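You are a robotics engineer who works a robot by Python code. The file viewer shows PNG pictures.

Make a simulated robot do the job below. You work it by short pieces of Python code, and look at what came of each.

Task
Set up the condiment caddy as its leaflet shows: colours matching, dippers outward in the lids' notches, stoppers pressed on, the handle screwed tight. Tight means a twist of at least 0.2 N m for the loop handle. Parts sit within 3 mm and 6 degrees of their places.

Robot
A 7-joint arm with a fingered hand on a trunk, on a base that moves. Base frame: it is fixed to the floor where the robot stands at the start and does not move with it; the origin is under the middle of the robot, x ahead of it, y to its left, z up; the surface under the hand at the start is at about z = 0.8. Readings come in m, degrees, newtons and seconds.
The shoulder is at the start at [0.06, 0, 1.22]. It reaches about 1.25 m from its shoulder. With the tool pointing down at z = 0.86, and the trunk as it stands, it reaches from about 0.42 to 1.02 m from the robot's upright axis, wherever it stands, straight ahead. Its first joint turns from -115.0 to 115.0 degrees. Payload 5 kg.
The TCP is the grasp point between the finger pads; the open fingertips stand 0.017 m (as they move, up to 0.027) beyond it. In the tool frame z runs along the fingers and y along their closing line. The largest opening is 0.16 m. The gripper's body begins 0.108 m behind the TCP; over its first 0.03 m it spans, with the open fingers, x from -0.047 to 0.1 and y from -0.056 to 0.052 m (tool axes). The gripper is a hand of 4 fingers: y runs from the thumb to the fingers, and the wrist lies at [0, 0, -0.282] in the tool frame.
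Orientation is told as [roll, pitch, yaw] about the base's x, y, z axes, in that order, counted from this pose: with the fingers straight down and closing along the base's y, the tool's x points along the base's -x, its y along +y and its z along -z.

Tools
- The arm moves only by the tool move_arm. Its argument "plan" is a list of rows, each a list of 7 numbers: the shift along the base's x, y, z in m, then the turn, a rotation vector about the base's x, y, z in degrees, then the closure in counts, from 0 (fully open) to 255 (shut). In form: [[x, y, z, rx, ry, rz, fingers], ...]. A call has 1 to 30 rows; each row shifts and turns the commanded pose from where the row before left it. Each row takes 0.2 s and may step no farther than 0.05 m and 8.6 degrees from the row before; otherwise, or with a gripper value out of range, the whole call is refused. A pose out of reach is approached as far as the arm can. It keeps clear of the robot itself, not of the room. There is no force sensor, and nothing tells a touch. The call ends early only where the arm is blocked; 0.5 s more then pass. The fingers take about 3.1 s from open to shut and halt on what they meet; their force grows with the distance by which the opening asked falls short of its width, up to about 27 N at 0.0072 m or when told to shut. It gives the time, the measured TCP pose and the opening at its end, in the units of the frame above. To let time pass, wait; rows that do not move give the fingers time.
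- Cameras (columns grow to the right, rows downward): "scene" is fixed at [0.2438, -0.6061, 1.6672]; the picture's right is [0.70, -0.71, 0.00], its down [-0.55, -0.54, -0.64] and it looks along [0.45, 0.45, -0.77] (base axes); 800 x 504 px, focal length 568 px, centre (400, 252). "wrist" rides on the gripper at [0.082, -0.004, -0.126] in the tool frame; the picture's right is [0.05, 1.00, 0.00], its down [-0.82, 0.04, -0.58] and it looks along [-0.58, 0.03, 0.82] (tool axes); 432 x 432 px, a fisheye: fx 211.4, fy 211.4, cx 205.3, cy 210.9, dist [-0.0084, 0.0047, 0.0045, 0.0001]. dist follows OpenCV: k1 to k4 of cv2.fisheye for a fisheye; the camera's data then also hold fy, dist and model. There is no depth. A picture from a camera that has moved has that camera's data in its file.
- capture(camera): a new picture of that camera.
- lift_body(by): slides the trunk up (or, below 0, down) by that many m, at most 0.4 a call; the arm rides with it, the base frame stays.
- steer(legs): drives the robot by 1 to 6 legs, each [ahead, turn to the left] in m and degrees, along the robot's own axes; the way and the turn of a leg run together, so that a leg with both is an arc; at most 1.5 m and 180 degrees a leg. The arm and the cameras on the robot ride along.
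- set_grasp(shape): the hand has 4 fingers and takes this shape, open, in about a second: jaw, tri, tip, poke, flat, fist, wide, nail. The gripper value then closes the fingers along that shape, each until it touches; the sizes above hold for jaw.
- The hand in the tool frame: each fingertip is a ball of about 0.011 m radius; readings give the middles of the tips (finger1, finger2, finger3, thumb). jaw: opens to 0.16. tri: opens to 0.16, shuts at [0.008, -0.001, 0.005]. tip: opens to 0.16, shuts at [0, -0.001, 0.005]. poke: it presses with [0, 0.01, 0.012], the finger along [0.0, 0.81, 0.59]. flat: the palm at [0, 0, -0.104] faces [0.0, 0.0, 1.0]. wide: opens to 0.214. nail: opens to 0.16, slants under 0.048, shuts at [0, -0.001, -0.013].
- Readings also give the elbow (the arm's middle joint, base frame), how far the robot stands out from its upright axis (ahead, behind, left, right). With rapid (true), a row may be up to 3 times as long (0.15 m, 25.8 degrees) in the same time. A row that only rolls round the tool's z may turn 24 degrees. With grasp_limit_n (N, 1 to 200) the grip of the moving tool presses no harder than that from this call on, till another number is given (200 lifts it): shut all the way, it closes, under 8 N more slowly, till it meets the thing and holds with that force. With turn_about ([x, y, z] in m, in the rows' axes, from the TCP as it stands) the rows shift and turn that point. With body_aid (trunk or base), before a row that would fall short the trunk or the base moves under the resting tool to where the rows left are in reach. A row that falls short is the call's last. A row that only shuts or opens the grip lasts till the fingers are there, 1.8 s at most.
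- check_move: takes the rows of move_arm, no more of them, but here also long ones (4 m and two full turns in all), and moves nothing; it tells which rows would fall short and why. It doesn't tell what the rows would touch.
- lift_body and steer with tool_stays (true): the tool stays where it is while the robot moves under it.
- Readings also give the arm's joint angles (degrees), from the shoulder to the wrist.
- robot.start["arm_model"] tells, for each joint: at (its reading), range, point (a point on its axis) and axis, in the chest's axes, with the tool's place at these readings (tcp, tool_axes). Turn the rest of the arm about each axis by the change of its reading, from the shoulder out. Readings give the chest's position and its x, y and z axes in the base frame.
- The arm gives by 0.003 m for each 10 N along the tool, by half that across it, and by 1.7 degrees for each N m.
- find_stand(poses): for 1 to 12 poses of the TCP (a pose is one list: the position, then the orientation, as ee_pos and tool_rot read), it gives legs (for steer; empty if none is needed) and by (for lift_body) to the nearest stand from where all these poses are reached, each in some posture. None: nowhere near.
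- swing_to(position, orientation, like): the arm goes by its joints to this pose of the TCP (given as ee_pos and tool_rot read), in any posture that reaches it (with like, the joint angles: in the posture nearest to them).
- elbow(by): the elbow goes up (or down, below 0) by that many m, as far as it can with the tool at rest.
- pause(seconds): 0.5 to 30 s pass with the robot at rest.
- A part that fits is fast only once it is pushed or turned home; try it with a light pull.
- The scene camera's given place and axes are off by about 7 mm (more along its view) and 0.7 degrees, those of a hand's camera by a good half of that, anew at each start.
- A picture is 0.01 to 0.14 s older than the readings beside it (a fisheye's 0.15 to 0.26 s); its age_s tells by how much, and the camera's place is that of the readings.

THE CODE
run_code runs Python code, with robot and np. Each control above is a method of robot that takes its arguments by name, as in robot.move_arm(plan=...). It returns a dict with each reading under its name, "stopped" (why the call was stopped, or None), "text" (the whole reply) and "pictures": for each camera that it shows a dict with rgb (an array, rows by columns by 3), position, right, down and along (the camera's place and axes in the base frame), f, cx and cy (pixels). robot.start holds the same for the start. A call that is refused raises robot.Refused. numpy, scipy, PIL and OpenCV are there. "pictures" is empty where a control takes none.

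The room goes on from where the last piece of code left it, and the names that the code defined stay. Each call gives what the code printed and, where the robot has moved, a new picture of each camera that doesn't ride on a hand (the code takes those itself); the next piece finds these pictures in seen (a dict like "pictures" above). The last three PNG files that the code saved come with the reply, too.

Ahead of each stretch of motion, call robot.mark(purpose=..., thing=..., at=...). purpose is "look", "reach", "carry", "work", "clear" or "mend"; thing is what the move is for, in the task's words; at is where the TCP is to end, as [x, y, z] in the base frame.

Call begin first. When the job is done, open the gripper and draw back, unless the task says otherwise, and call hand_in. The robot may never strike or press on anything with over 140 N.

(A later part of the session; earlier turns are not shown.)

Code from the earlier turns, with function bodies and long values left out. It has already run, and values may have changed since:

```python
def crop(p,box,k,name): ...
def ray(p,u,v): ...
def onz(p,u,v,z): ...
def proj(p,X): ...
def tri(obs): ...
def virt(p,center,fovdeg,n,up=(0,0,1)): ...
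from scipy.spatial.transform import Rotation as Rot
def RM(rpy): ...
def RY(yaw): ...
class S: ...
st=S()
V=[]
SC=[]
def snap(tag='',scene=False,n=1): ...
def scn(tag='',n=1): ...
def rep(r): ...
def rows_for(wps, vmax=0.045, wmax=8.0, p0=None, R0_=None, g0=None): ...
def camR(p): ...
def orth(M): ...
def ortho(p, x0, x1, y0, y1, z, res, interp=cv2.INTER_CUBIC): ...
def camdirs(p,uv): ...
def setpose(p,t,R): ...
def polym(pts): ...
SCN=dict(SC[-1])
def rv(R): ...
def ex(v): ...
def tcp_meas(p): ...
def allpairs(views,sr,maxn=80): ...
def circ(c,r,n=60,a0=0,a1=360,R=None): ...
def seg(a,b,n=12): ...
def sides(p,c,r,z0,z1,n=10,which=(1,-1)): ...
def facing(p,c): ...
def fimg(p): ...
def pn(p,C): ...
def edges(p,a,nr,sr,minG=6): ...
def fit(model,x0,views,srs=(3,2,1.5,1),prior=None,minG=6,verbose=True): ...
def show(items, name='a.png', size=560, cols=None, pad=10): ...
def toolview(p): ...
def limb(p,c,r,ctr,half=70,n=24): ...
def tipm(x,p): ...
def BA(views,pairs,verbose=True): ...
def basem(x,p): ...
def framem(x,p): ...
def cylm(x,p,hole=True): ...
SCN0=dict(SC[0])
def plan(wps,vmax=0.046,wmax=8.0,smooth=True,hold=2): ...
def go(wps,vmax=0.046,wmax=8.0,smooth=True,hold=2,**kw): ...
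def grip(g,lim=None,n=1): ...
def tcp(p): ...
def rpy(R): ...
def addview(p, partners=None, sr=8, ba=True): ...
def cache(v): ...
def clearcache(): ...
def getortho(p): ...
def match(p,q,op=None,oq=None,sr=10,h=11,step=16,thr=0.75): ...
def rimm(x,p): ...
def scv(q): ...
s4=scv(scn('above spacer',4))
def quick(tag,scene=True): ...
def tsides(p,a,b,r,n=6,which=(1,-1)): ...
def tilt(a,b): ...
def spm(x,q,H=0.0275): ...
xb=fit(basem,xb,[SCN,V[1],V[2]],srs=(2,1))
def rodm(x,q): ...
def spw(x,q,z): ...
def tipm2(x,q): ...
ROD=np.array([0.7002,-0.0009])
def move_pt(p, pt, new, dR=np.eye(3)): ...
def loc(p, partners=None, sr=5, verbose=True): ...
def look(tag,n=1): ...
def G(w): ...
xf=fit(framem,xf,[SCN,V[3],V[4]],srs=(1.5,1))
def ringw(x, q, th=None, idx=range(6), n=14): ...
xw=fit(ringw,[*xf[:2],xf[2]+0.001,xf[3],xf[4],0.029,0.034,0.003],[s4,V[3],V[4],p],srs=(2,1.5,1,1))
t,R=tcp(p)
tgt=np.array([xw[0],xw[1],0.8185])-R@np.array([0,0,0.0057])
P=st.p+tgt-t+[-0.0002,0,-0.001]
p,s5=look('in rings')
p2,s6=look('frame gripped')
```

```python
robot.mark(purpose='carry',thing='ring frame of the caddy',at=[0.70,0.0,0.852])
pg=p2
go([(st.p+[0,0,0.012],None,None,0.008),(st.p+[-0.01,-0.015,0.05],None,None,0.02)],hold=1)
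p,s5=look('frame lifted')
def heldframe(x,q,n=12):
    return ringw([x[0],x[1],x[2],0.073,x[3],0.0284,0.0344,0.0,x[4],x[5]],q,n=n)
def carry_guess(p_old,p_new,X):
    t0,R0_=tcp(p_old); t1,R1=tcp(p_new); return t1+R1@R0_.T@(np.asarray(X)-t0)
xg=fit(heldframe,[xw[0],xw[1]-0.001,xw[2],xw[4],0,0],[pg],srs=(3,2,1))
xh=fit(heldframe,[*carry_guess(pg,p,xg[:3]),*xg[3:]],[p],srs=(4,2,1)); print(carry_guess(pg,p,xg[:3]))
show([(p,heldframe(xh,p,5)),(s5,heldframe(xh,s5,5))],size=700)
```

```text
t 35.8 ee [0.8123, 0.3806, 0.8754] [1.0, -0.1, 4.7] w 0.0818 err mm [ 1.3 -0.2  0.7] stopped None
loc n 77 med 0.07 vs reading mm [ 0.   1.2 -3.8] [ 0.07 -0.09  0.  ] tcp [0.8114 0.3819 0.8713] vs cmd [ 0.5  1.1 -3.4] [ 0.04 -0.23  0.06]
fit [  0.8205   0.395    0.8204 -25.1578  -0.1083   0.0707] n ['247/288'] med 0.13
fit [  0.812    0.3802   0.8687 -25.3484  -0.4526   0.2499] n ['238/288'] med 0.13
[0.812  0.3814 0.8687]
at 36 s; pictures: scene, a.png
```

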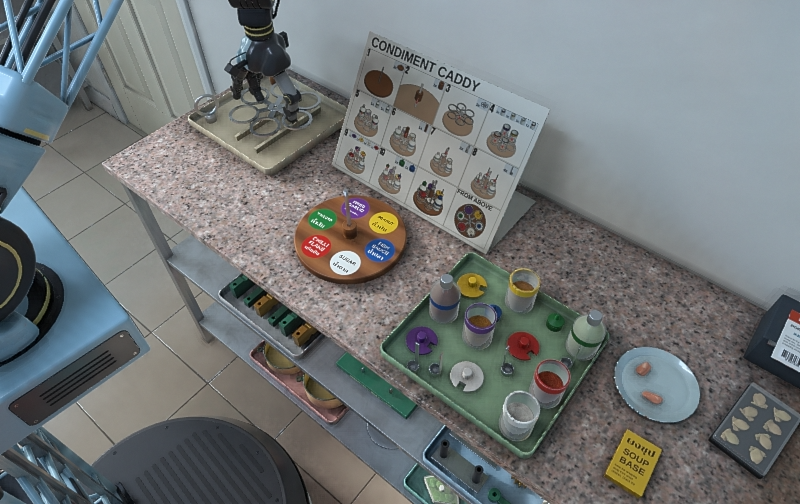

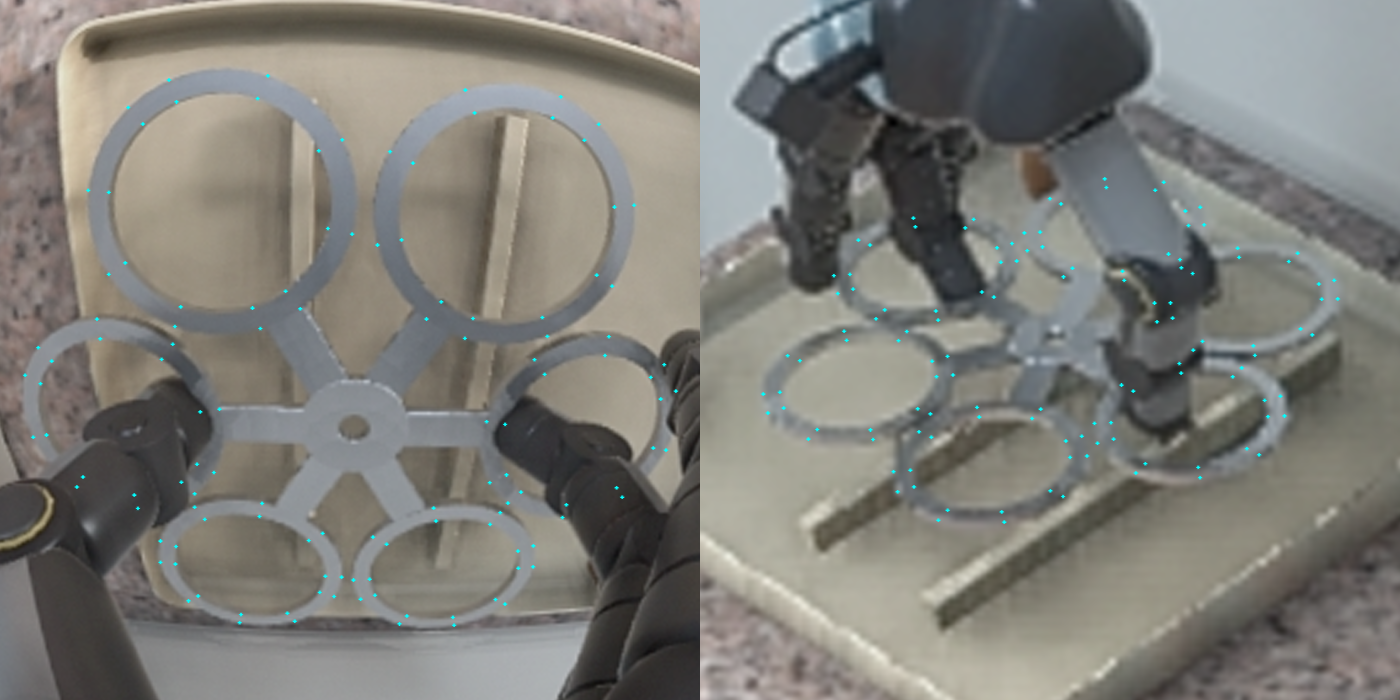

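```python
print(p['tips'])
Rf=tilt(0.4,-0.2)@Rot.from_euler('z',xb[4]-xh[3],degrees=True).as_matrix()
P,R=move_pt(p,xh[:3],[*ROD,0.9645],Rf); P[2]=0.970
go([([0.745,0.27,0.965],None,None),(P+[0,0.03,0.004],R,None),(P,R,None,0.015)],hold=2)
pl=p; p,s5=look('frame over rod',2); print(p['tips'])
xh=fit(heldframe,[*carry_guess(pl,p,xh[:3]),xb[4],0,0],[p],srs=(4,2,1))
xh2=fit(heldframe,xh,[p,s5],srs=(2,1))
def hole(x,q): return circ(x[:3],x[3],20)
show([(p,heldframe(xh,p,5)),(s5,heldframe(xh,s5,5)),(p,np.vstack([circ(xh[:3],0.0045,12),circ([*ROD,0.94],0.004,12)]),xh[:3],35),(s5,np.vstack([circ(xh[:3],0.0045,12),circ([*ROD,0.94],0.004,12)]),xh[:3],20)],size=620)
```

```text
[[ 0.0309  0.0995  0.0019]
 [ 0.0002  0.0507  0.0058]
 [-0.0304  0.1016  0.0022]
 [ 0.0001 -0.0547  0.004 ]]
t 39.3 ee [0.6986, -0.0023, 0.9711] [1.1, 0.0, 9.7] w 0.0818 err mm [-0.4 -1.9  1.1] stopped None
loc n 1202 med 0.03 vs reading mm [-0.7 -0.4 -1. ] [0.11 0.04 0.06] tcp [ 0.6981 -0.0018  0.9691] vs cmd [-0.9 -1.4 -0.9] [-0.23  0.3  -0.07]
[[ 0.0309  0.0995  0.0019]
 [ 0.0002  0.0507  0.0058]
 [-0.0304  0.1016  0.0022]
 [ 0.0001 -0.0547  0.004 ]]
fit [  0.6988  -0.0034   0.9664 -20.3891  -0.4351   0.5567] n ['245/288'] med 0.17
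fit [  0.6989  -0.0035   0.9663 -20.3787  -0.3268   0.5292] n ['245/288', '221/288'] med 0.22
at 39 s; pictures: scene, a.png
```

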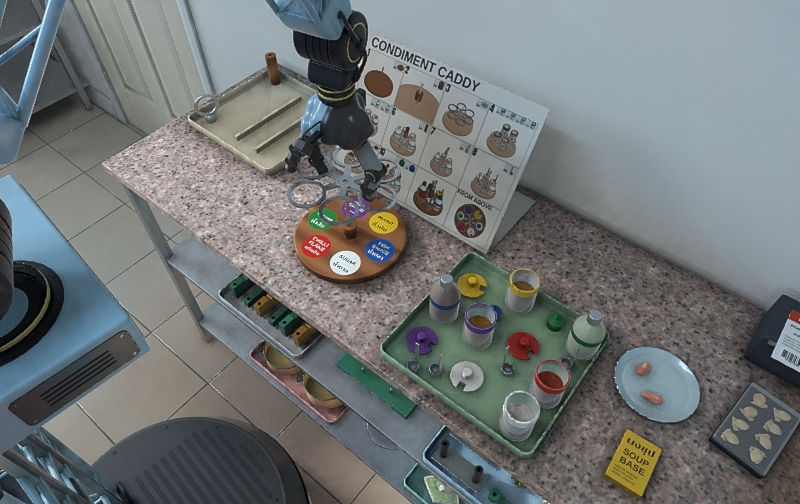

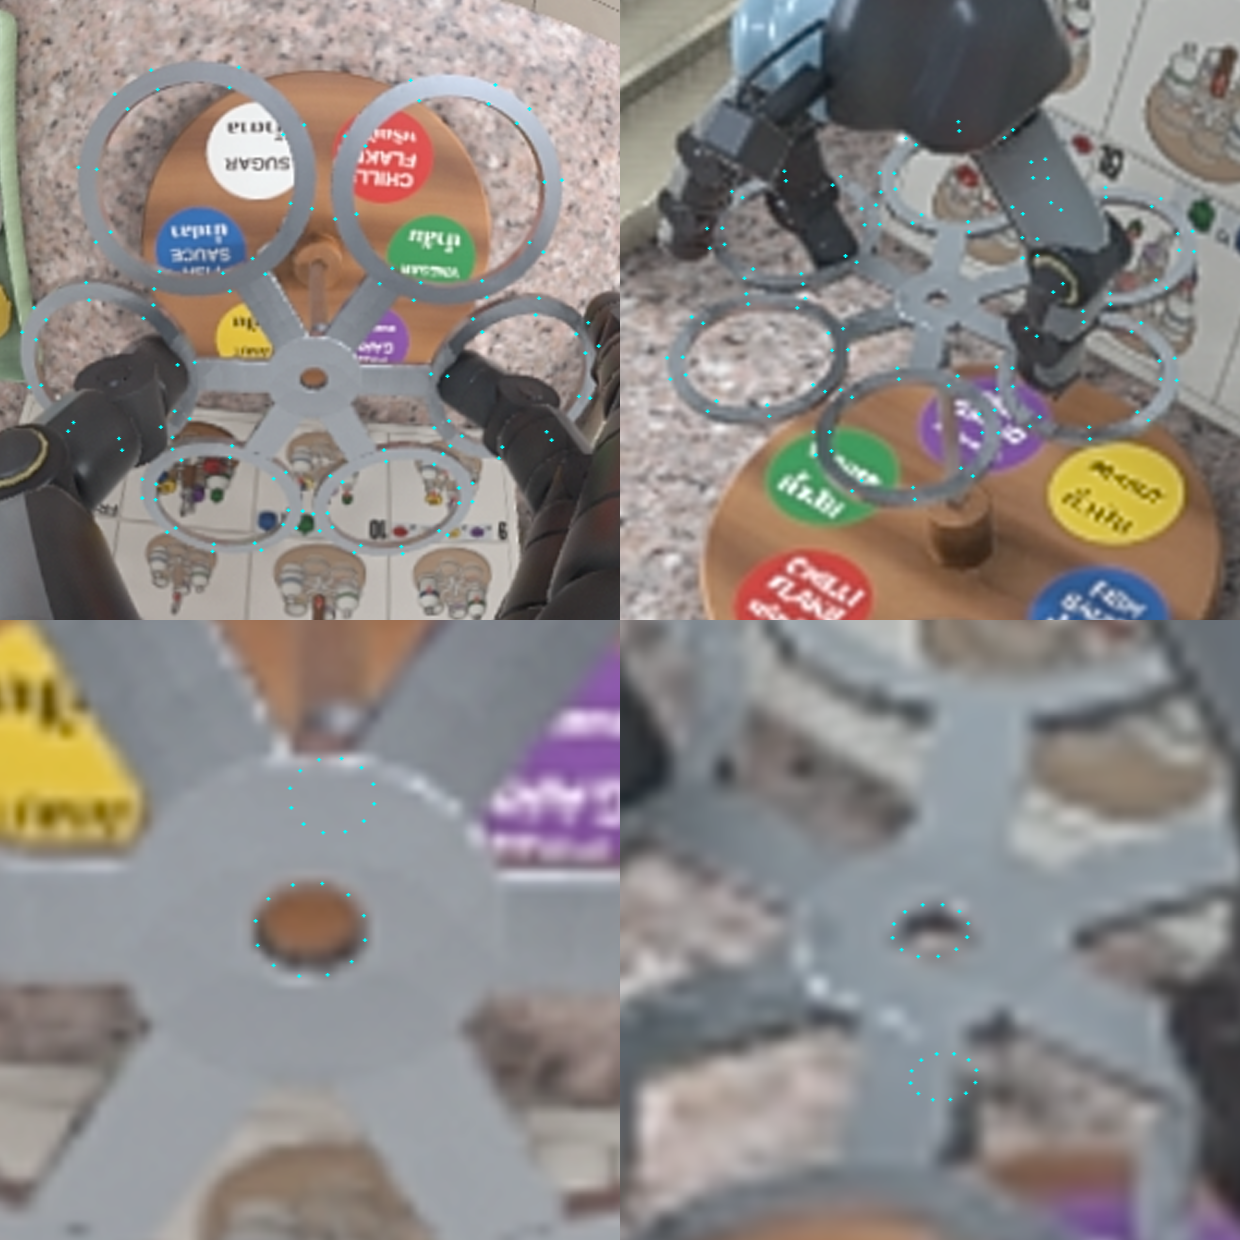

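```python
q1=[v for v in V if v['tag']=='spacer on rod'][0]; q2=[v for v in V if v['tag']=='after spacer'][0]
xtip=fit(lambda x,q:tipm2(x,q)[:14],[0.7002,-0.0009,0.94,0.0038],[q1,q2,V[1],V[2]],srs=(1.5,1,1))
xb2=fit(basem,xb,[q2,SCN],srs=(1.5,1))
P,R=move_pt(p,xh2[:3],[*ROD,0.9465],tilt(0.35,-0.5)@Rot.from_euler('z',xb[4]-xh2[3],degrees=True).as_matrix())
go([(P,R,None,0.008)],hold=2)
pl=p; p,s5=look('frame at tip',2)
xh=fit(heldframe,[*carry_guess(pl,p,xh[:3]),xb[4],0,0],[p,s5],srs=(2,1))
show([(q,np.vstack([circ(xh[:3],0.0045,12),circ([*ROD,0.94],0.004,12)]),xh[:3],20) for q in(p,s5)],size=620)
```

```text
fit [ 0.7002 -0.0006  0.9403  0.0033] n ['14/14', '14/14', '14/14', '14/14'] med 0.13
fit [  0.7001  -0.0009   0.8169   0.0732 -20.1014   0.0294] n ['139/144', '140/144'] med 0.28
t 40.8 ee [0.699, 0.0005, 0.9502] [1.6, -0.7, 9.8] w 0.0818 err mm [-1.3 -1.7  0. ] stopped None
loc n 1125 med 0.03 vs reading mm [ 0.1 -0.5  0.4] [ 0.12  0.03 -0.01] tcp [0.6995 0.0004 0.9496] vs cmd [-0.8 -1.8 -0.5] [ 0.12  0.19 -0.22]
fit [  0.7003  -0.0013   0.9468 -20.3659   0.33    -0.0859] n ['241/288', '217/288'] med 0.24
at 41 s; pictures: scene, a.png
```

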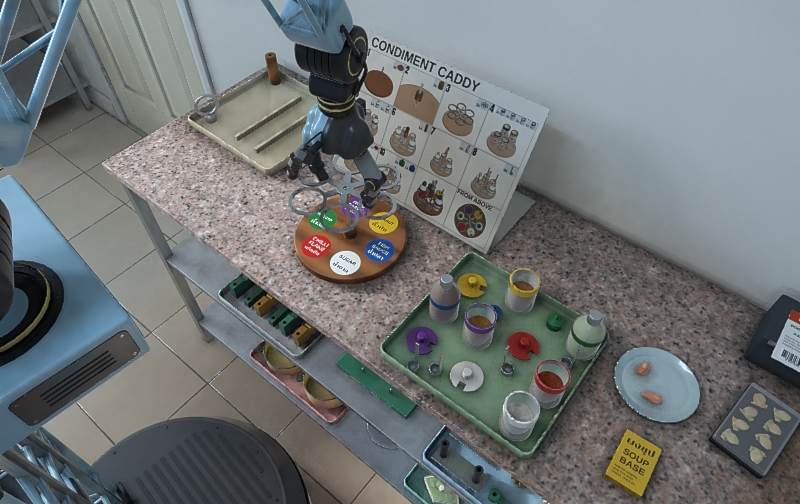

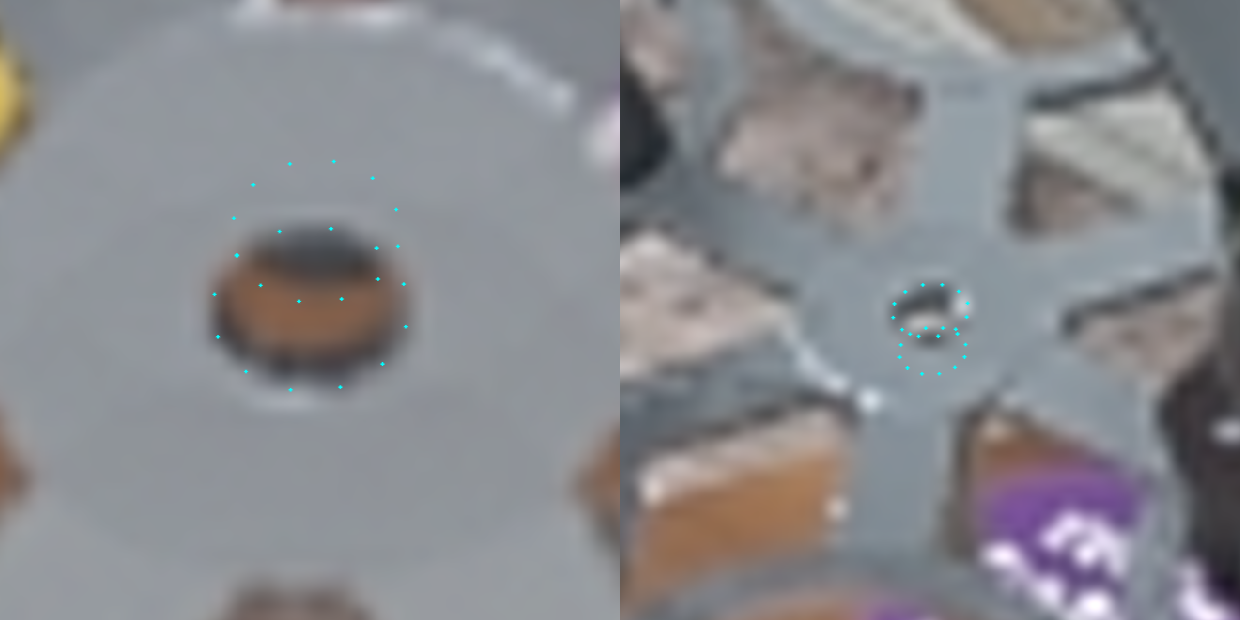

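```python
ROD=np.array([0.7002,-0.0007])
P,R=move_pt(p,xh[:3],[*ROD,0.928],ex(np.radians([-0.2,0,0.25])))
go([([P[0],P[1],st.p[2]-0.002],R,None,0.003),(P,R,None,0.0045)],hold=1)
pl=p; p,s5=look('frame on rod')
g_=carry_guess(pl,p,xh[:3]); print(g_)
xh=fit(heldframe,[*g_,xb[4],0,0],[p,s5],srs=(2,1))
show([(q,np.vstack([circ(xh[:3],0.0045,12),circ([*ROD,0.94],0.004,12)]),xh[:3],30) for q in(p,s5)],size=500)
```

```text
t 42.7 ee [0.6995, 0.0029, 0.9329] [1.2, -0.9, 10.3] w 0.0815 err mm [-0.7  0.2  1.6] stopped None
loc n 973 med 0.03 vs reading mm [ 0.2 -1.2  1.8] [ 0.12  0.01 -0.05] tcp [0.7    0.0012 0.9334] vs cmd [-0.2 -1.5  2.1] [-0.03 -0.16 -0.01]
[ 0.7008 -0.0004  0.9306]
fit [  0.7007  -0.0004   0.9316 -20.1027  -0.7281   0.7221] n ['186/288', '208/288'] med 0.35
at 43 s; pictures: scene, a.png
```

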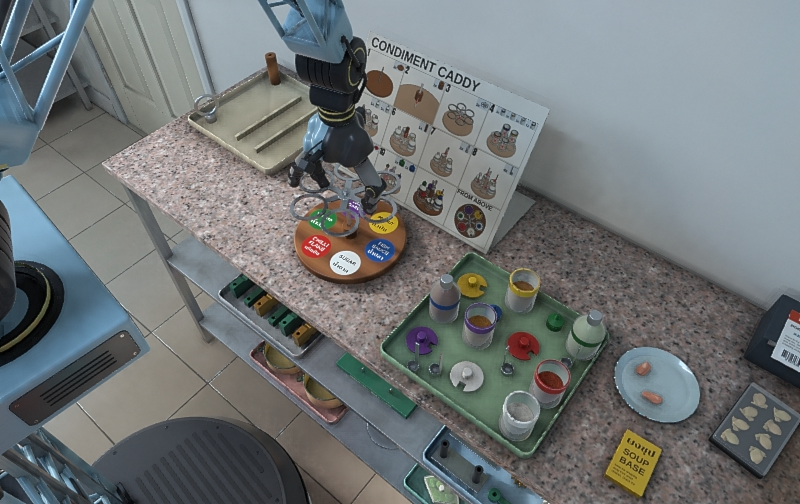

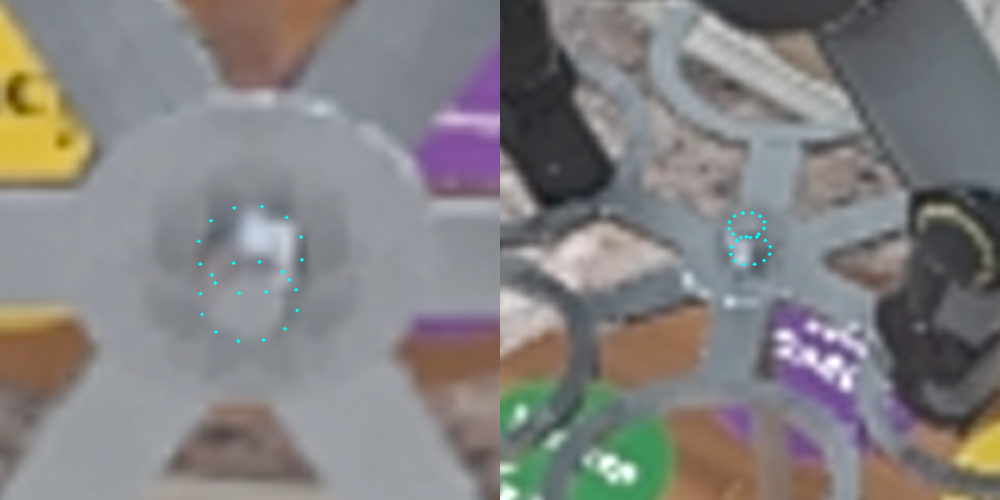

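```python
xh=fit(heldframe,xh,[p],srs=(8,6,4,2,1))
xh_=fit(heldframe,xh,[s5],srs=(3,2,1))
show([(p,heldframe(xh,p,6)),(s5,heldframe(xh,s5,6)),(pl,heldframe(xh,p,6)),(V[4],heldframe(xh,p,6)[:1],xw[:3],25)],size=620)
print(st.last['fingertips'])
```

```text
fit [  0.7009  -0.0003   0.9313 -19.9386  -2.1815   2.4106] n ['185/288'] med 0.3
fit [  0.7009  -0.0001   0.9296 -20.1052  -2.8503   1.0452] n ['218/288'] med 0.22
[[0.0302, 0.0982, 0.0026], [0.0002, 0.0507, 0.0058], [-0.0301, 0.0998, 0.0025], [0.0001, -0.0547, 0.004]]
at 43 s; pictures: a.png
```

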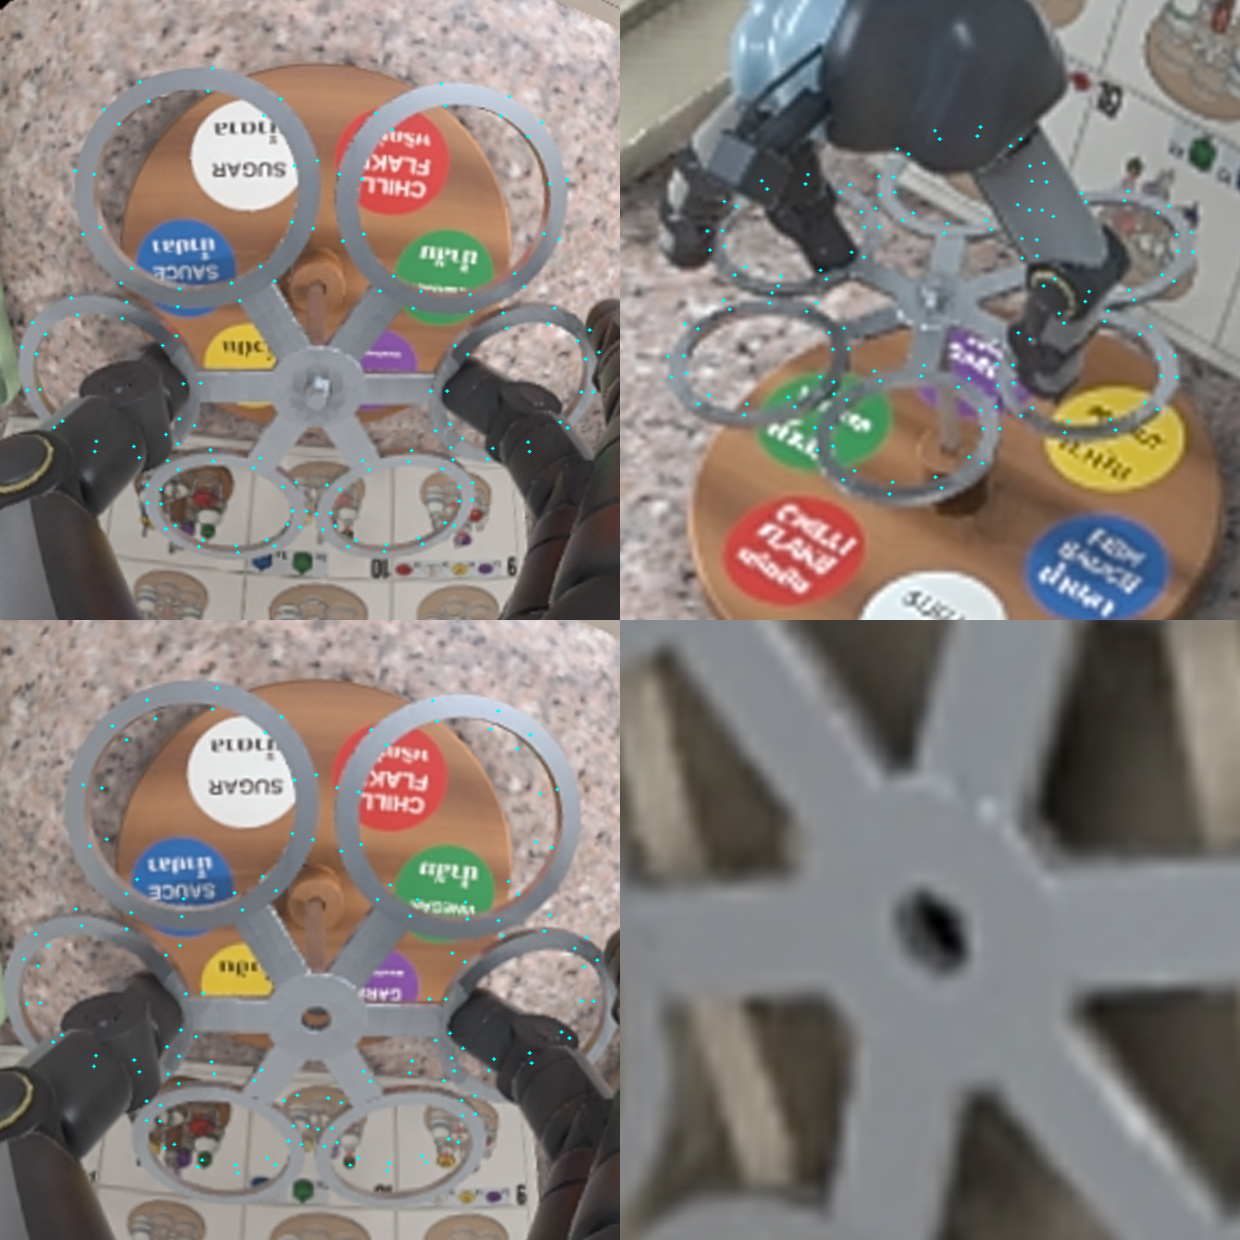

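```python
rep(robot.pause(seconds=0.5)); print(st.last['fingertips'])
p,s5=look('frame on rod 2',2)
best=[]
for tx in (-2,-5):
  for ty in (0,3):
    fit(heldframe,[0.7007,-0.0004,0.930,-20,tx,ty],[p],srs=(4,3,2,1))
xh=fit(heldframe,xh,[p,s5],srs=(4,3,2,1))
show([(p,heldframe(xh,p,6)),(s5,heldframe(xh,s5,6))],size=760)
```

```text
t 43.2 ee [0.6994, 0.003, 0.9331] [1.2, -1.0, 10.3] w 0.0815 err mm [-0.8  0.3  1.8] stopped None
[[0.0302, 0.0982, 0.0026], [0.0002, 0.0507, 0.0058], [-0.0301, 0.0998, 0.0025], [0.0001, -0.0547, 0.004]]
loc n 973 med 0.03 vs reading mm [-0.3 -0.7 -1.2] [ 0.1   0.11 -0.02] tcp [0.6994 0.0018 0.9307] vs cmd [-0.8 -0.9 -0.6] [-0.04 -0.14  0.02]
fit [  0.7003   0.0001   0.9302 -20.1264  -3.1755   1.0088] n ['231/288'] med 0.17
fit [  0.7003   0.0001   0.9302 -20.1211  -3.1967   1.0135] n ['231/288'] med 0.18
fit [  0.7003   0.0001   0.9302 -20.123   -3.192    1.0106] n ['231/288'] med 0.17
fit [  0.7006  -0.0001   0.9288 -20.404   -3.8407   2.4613] n ['181/288'] med 0.27
fit [  0.7003  -0.       0.9301 -20.1241  -3.0445   0.9857] n ['230/288', '215/288'] med 0.22
at 43 s; pictures: scene, a.png
```

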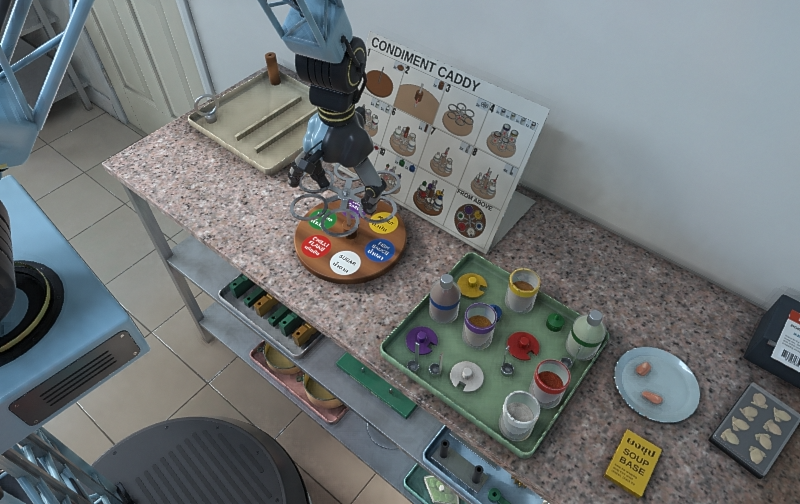

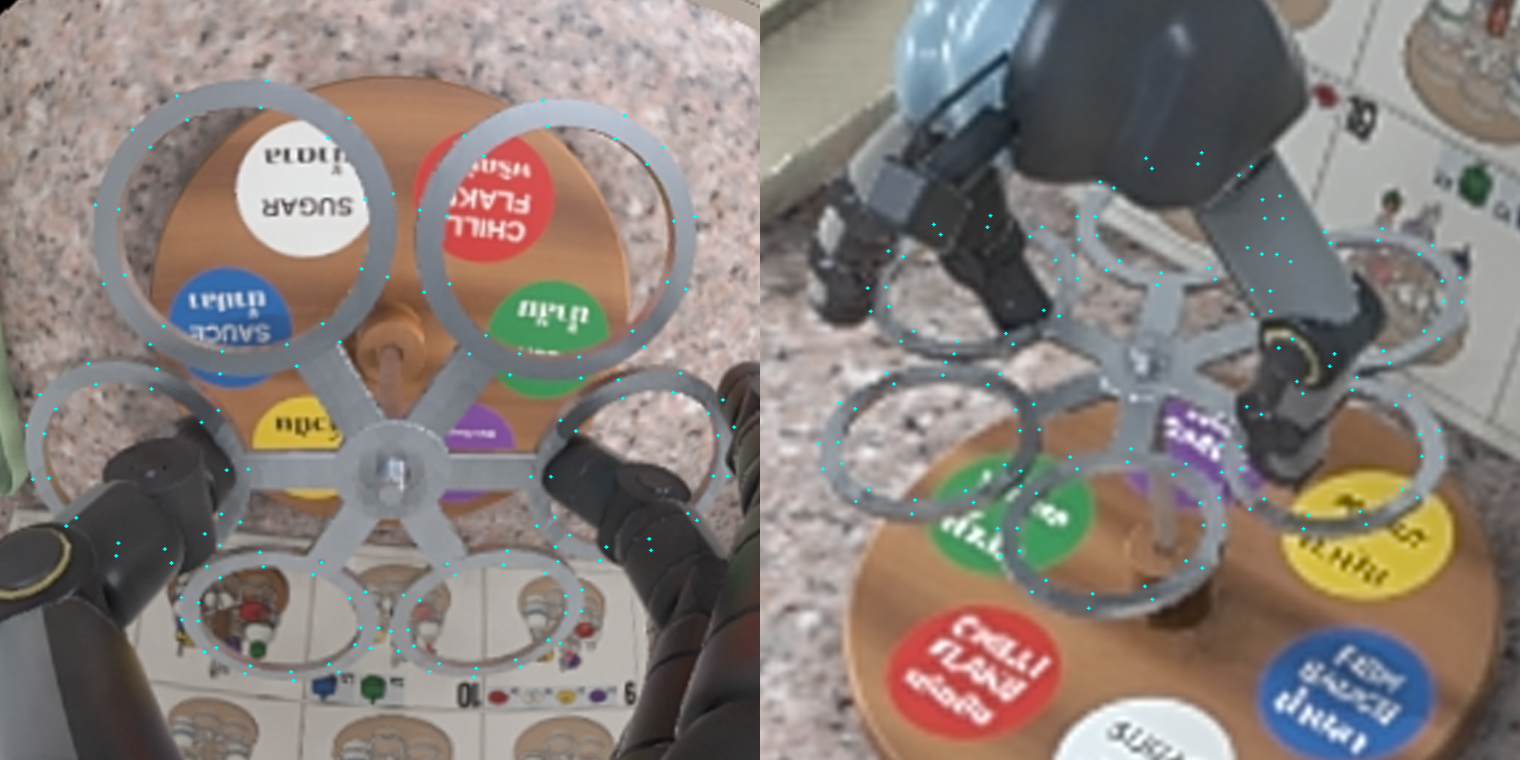

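```python
ROD=np.array([0.7003,-0.0005])
P,R=move_pt(p,xh[:3],[*ROD,0.922],tilt(3.1,-1.0))
go([(P,R,None,0.004),(P+[0,0,-0.068],R,None,0.012)],hold=2)
pl=p; p,s5=look('frame low')
g_=carry_guess(pl,p,xh[:3]); print(g_)
xh=fit(heldframe,[*g_,xb[4],0,0],[p,s5],srs=(3,2,1))
def spacer_on(x,q):
    f=facing(q,x); return np.vstack([circ([x[0],x[1],0.8168],0.0137,12,f-70,f+70)])
show([(p,heldframe(xh,p,6)),(s5,heldframe(xh,s5,6))],size=760)
```

```text
t 45.9 ee [0.6995, 0.0013, 0.8541] [4.3, -2.2, 10.0] w 0.0815 err mm [-0.7 -0.9 -1.2] stopped None
loc n 486 med 0.04 vs reading mm [-0.6 -0.1 -0.7] [0.12 0.08 0.04] tcp [0.6992 0.0014 0.8533] vs cmd [-1.  -0.8 -2. ] [0.13 0.19 0.05]
[ 0.7001 -0.0003  0.8526]
fit [  0.7001  -0.0003   0.8528 -20.1347  -0.0644  -0.1096] n ['238/288', '211/288'] med 0.23
at 46 s; pictures: scene, a.png
```

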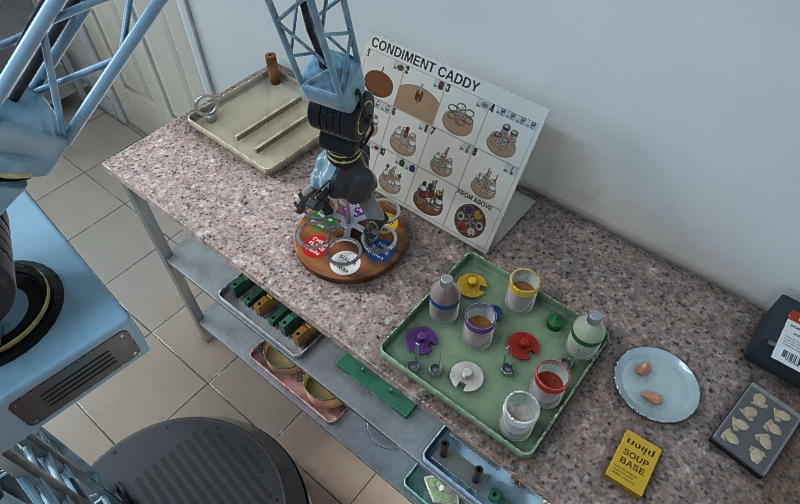

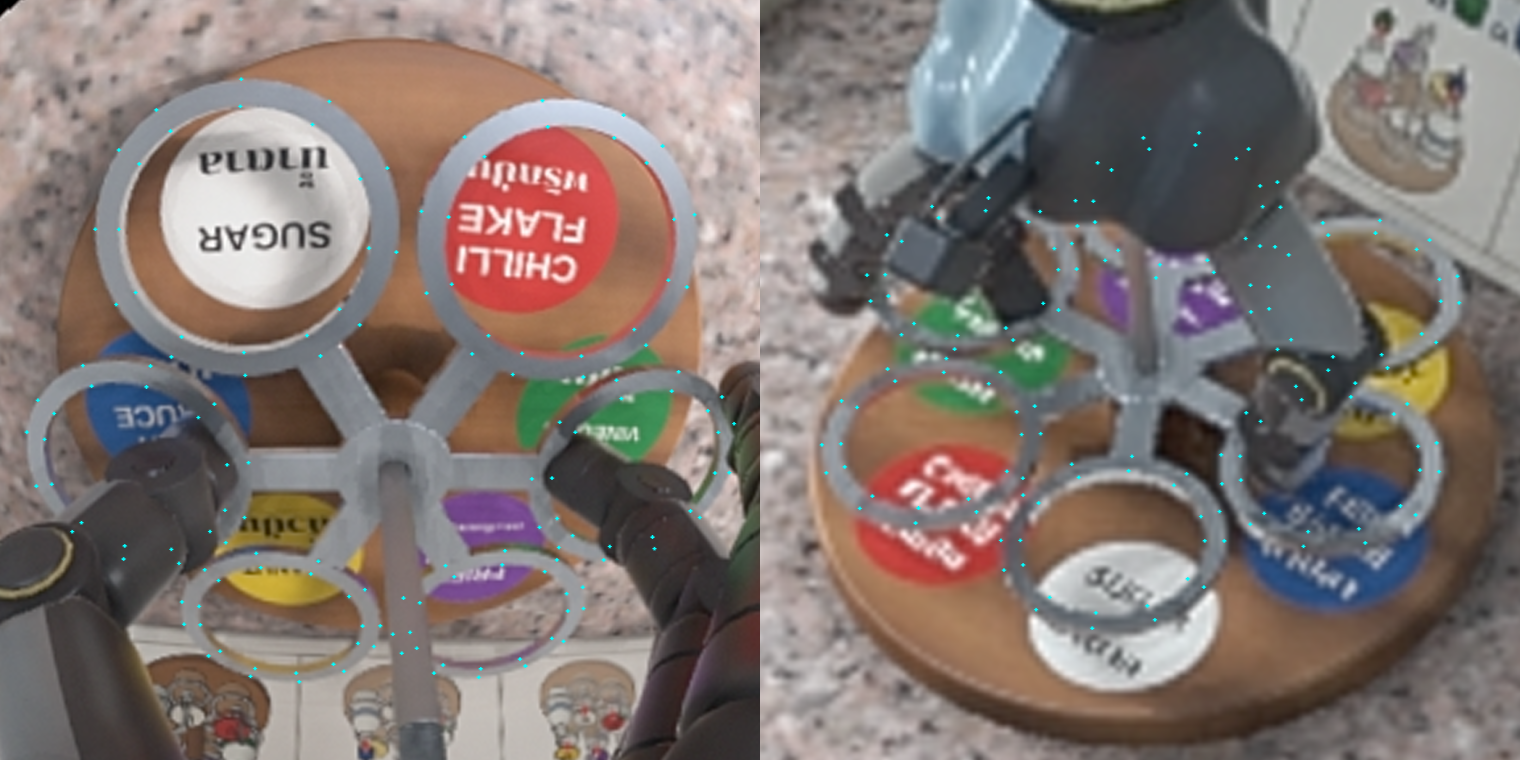

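```python
go([(st.p+[0,0,-0.0052],None,None,0.003)],hold=0)
robot.mark(purpose='clear',thing='ring frame of the caddy',at=[0.70,0.0,0.975])
grip(G(0.108))
p,s5=look('frame released')
xh=fit(heldframe,[*xh[:2],0.8475,xb[4],0,0],[p,s5],srs=(3,2,1))
sA=scv(dict([q for q in SC if q['tag']=='above frame'][-1]))
k5=lambda u,v:(370+u/5-0.4,240+v/5-0.4); k25=lambda u,v:(u/2.5-.3,v/2.5-.3)
pts={'purple':[k5(555,376),k25(238,345),k25(228,186)],'yellow':[k5(773,198),None,k25(233,367)],'red':[k5(914,671),k25(70,360),k25(47,228)],'white':[k5(760,832),k25(50,257),None],
'bluebot':[k5(383,195),k25(334,353),k25(329,163)],'greenbot':[k5(1127,377),k25(93,519),k25(53,405)],
'lid purple':[k5(259,472),k25(347,211),k25(350,65)],'lid yellow':[k5(512,197),k25(380,428),k25(372,293)],'lid red':[k5(773,502),None,k25(172,260)],'lid white':[k5(489,654),k25(207,233),k25(203,97)],
'stop blue':[None,k25(285,398),k25(272,262)],'stop green':[k5(935,372),None,None]}
POS={}
for n,o in pts.items():
    ob=[(q,*a) for q,a in zip((sA,V[0],V[1]),o) if a]
    if len(ob)>1: POS[n]=tri(ob)[0]; print(n,*tri(ob))
```

```text
t 46.9 ee [0.6983, 0.0026, 0.8516] [4.3, -2.2, 10.0] w 0.081 err mm [-1.9  0.4  1.5] stopped None
t 48.5 ee [0.6984, 0.0025, 0.8517] [4.3, -2.2, 10.0] w 0.1079 err mm [-1.8  0.3  1.6] stopped None
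[[0.0298, 0.124, -0.0152], [-0.0003, 0.0645, 0.0071], [-0.0294, 0.12, -0.011], [-0.0004, -0.0672, 0.0038]]
loc n 503 med 0.04 vs reading mm [ 0.3 -0.9 -1.3] [ 0.12 -0.02  0.05] tcp [0.6995 0.0014 0.8491] vs cmd [-0.7 -0.8 -0.9] [0.13 0.09 0.03]
fit [  0.7002  -0.0003   0.8487 -20.6027  -0.1449   0.1594] n ['248/288', '218/288'] med 0.2
purple [ 0.7024 -0.3293  0.8693] [array([-1.4,  0.6]), array([0.2, 0.7]), array([-1. ,  0.8])]
yellow [ 0.8146 -0.3371  0.87  ] [array([-0.7,  0.4]), array([-0.3,  0.8])]
red [ 0.6978 -0.4799  0.8698] [array([-0.6,  0.4]), array([-0.1,  0.3]), array([-0.1,  0.3])]
white [ 0.6209 -0.4785  0.8714] [array([-0.4,  0.3]), array([-0.1,  0.4])]
bluebot [ 0.6997 -0.254   0.9044] [array([-0.2,  0.1]), array([0. , 0.3]), array([-0.1, -0. ])]
greenbot [ 0.8145 -0.4738  0.9032] [array([0.2, 0.2]), array([0.1, 1. ]), array([ 0.1, -1. ])]
lid purple [ 0.6275 -0.2678  0.8256] [array([0.2, 0.1]), array([-0. ,  0.4]), array([ 0.3, -0.4])]
lid yellow [ 0.7796 -0.253   0.825 ] [array([-0.1,  0.3]), array([-0.5,  0.6]), array([ 0.6, -0.3])]
lid red [ 0.7427 -0.4016  0.8262] [array([ 0., -0.]), array([ 0., -0.])]
lid white [ 0.6308 -0.3697  0.8248] [array([0.1, 0.1]), array([0. , 0.4]), array([ 0.1, -0.4])]
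stop blue [ 0.7545 -0.3218  0.8258] [array([-0.1,  0. ]), array([ 0.1, -0. ])]
at 49 s; pictures: scene
```

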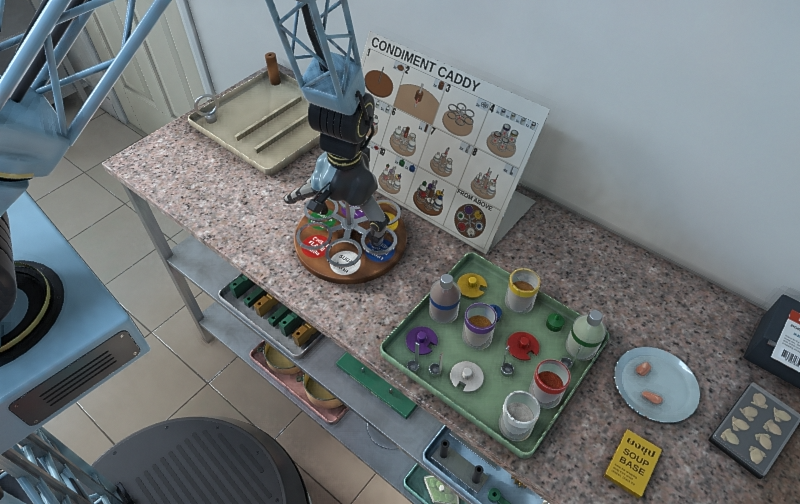

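```python
def onx(p,u,v,x):
    q=toolview(p); d=ray(q,u/2.5-.3,v/2.5-.3); return (q['position']+d*(x-q['position'][0])/d[0]).round(4)
qv={v['tag']:v for v in V}
for tag,T,F,Sx in [('after steer',[(175,583),(192,490)],[(815,525)],[(915,508),(908,442)]),('above spacer',[(193,578),(333,493)],[(795,600),(703,503)],[(950,530),(938,462)]),('spacer over rod',[(242,565),(383,488)],[(778,597),(678,497)],[(897,505),(880,435)]),('over base',[(145,595),(240,492)],[(775,520)],[])]:
    p_=qv[tag]; print(tag,p_['w'],'thumb',[onx(p_,*a,0.016) for a in T],p_['tips'][3],'finger',[onx(p_,*a,0.012) for a in F],p_['tips'][1],'spare',[onx(p_,*a,0.042) for a in Sx],p_['tips'][0])
def jarm(x,q):
    f=facing(q,x[:2]); return np.vstack([circ(x[:3],x[3],16,f+95,f+265),circ([x[0],x[1],x[2]-x[4]],x[3],14,f-65,f+65)])
JAR={}
its=[]
for n,vs_ in (('purple',[sA,V[0],V[1]]),('yellow',[sA,V[1]]),('red',[sA,V[0],V[1]]),('white',[sA,V[0]])):
    JAR[n]=fit(jarm,[*POS[n],0.027,0.011],vs_,srs=(2,1.5,1)); its+=[(q,jarm(JAR[n],q)) for q in vs_]
show(its,size=380,cols=4,pad=14)
sS=scv(dict([q for q in SC if q['tag']=='frame released'][-1])); 
print([onz(sA,*a,0.7985) for a in ((487,253),(333,163))])
crop(qv['spacer over rod'],(0,130,432,400),3,'b.png')
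```

```text
after steer 0.1601 thumb [array([ 0.016 , -0.0672, -0.0575]), array([ 0.016 , -0.0823, -0.0225])] [ 0.0003 -0.0934  0.0038] finger [array([ 0.012 ,  0.0821, -0.0211])] [-0.0003  0.0896  0.0075] spare [array([ 0.042 ,  0.0733, -0.0593]), array([ 0.042 ,  0.0981, -0.0266])] [ 0.03    0.1215 -0.0125]
above spacer 0.0445 thumb [array([ 0.016 , -0.0636, -0.0555]), array([ 0.016 , -0.0421, -0.0223])] [ 0.0001 -0.0351  0.0044] finger [array([ 0.012 ,  0.0611, -0.0508]), array([ 0.012 ,  0.0502, -0.0133])] [0.0004 0.0326 0.0064] spare [array([ 0.042 ,  0.0779, -0.0661]), array([ 0.042 ,  0.1013, -0.0362])] [ 0.0294  0.1253 -0.0148]
spacer over rod 0.0215 thumb [array([ 0.016 , -0.0541, -0.0504]), array([ 0.016 , -0.0304, -0.0194])] [ 0.0001 -0.0174  0.004 ] finger [array([ 0.012 ,  0.0571, -0.0498]), array([ 0.012 ,  0.0438, -0.011 ])] [0.0005 0.0259 0.0067] spare [array([ 0.042 ,  0.0686, -0.0588]), array([ 0.042 ,  0.089 , -0.0251])] [ 0.0302  0.1076 -0.0009]
over base 0.1061 thumb [array([ 0.016 , -0.0726, -0.0618]), array([ 0.016 , -0.0671, -0.023 ])] [-0.0006 -0.0647  0.0047] finger [array([ 0.012 ,  0.0695, -0.0197])] [0.0006 0.0618 0.007 ] spare [] [ 0.0295  0.1234 -0.0129]
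fit [ 0.7021 -0.331   0.8717  0.0243  0.0181] n ['29/30', '29/30', '30/30'] med 0.23
fit [ 0.8145 -0.3393  0.8735  0.026   0.0166] n ['29/30', '29/30'] med 0.13
fit [ 0.6977 -0.4806  0.8694  0.0258  0.0124] n ['30/30', '29/30', '26/30'] med 0.16
fit [ 0.6204 -0.4794  0.872   0.0267  0.0143] n ['26/30', '22/30'] med 0.1
[array([ 0.8673, -0.2213,  0.7985]), array([0.8268, 0.2005, 0.7985])]
at 49 s; pictures: a.png, b.png
```

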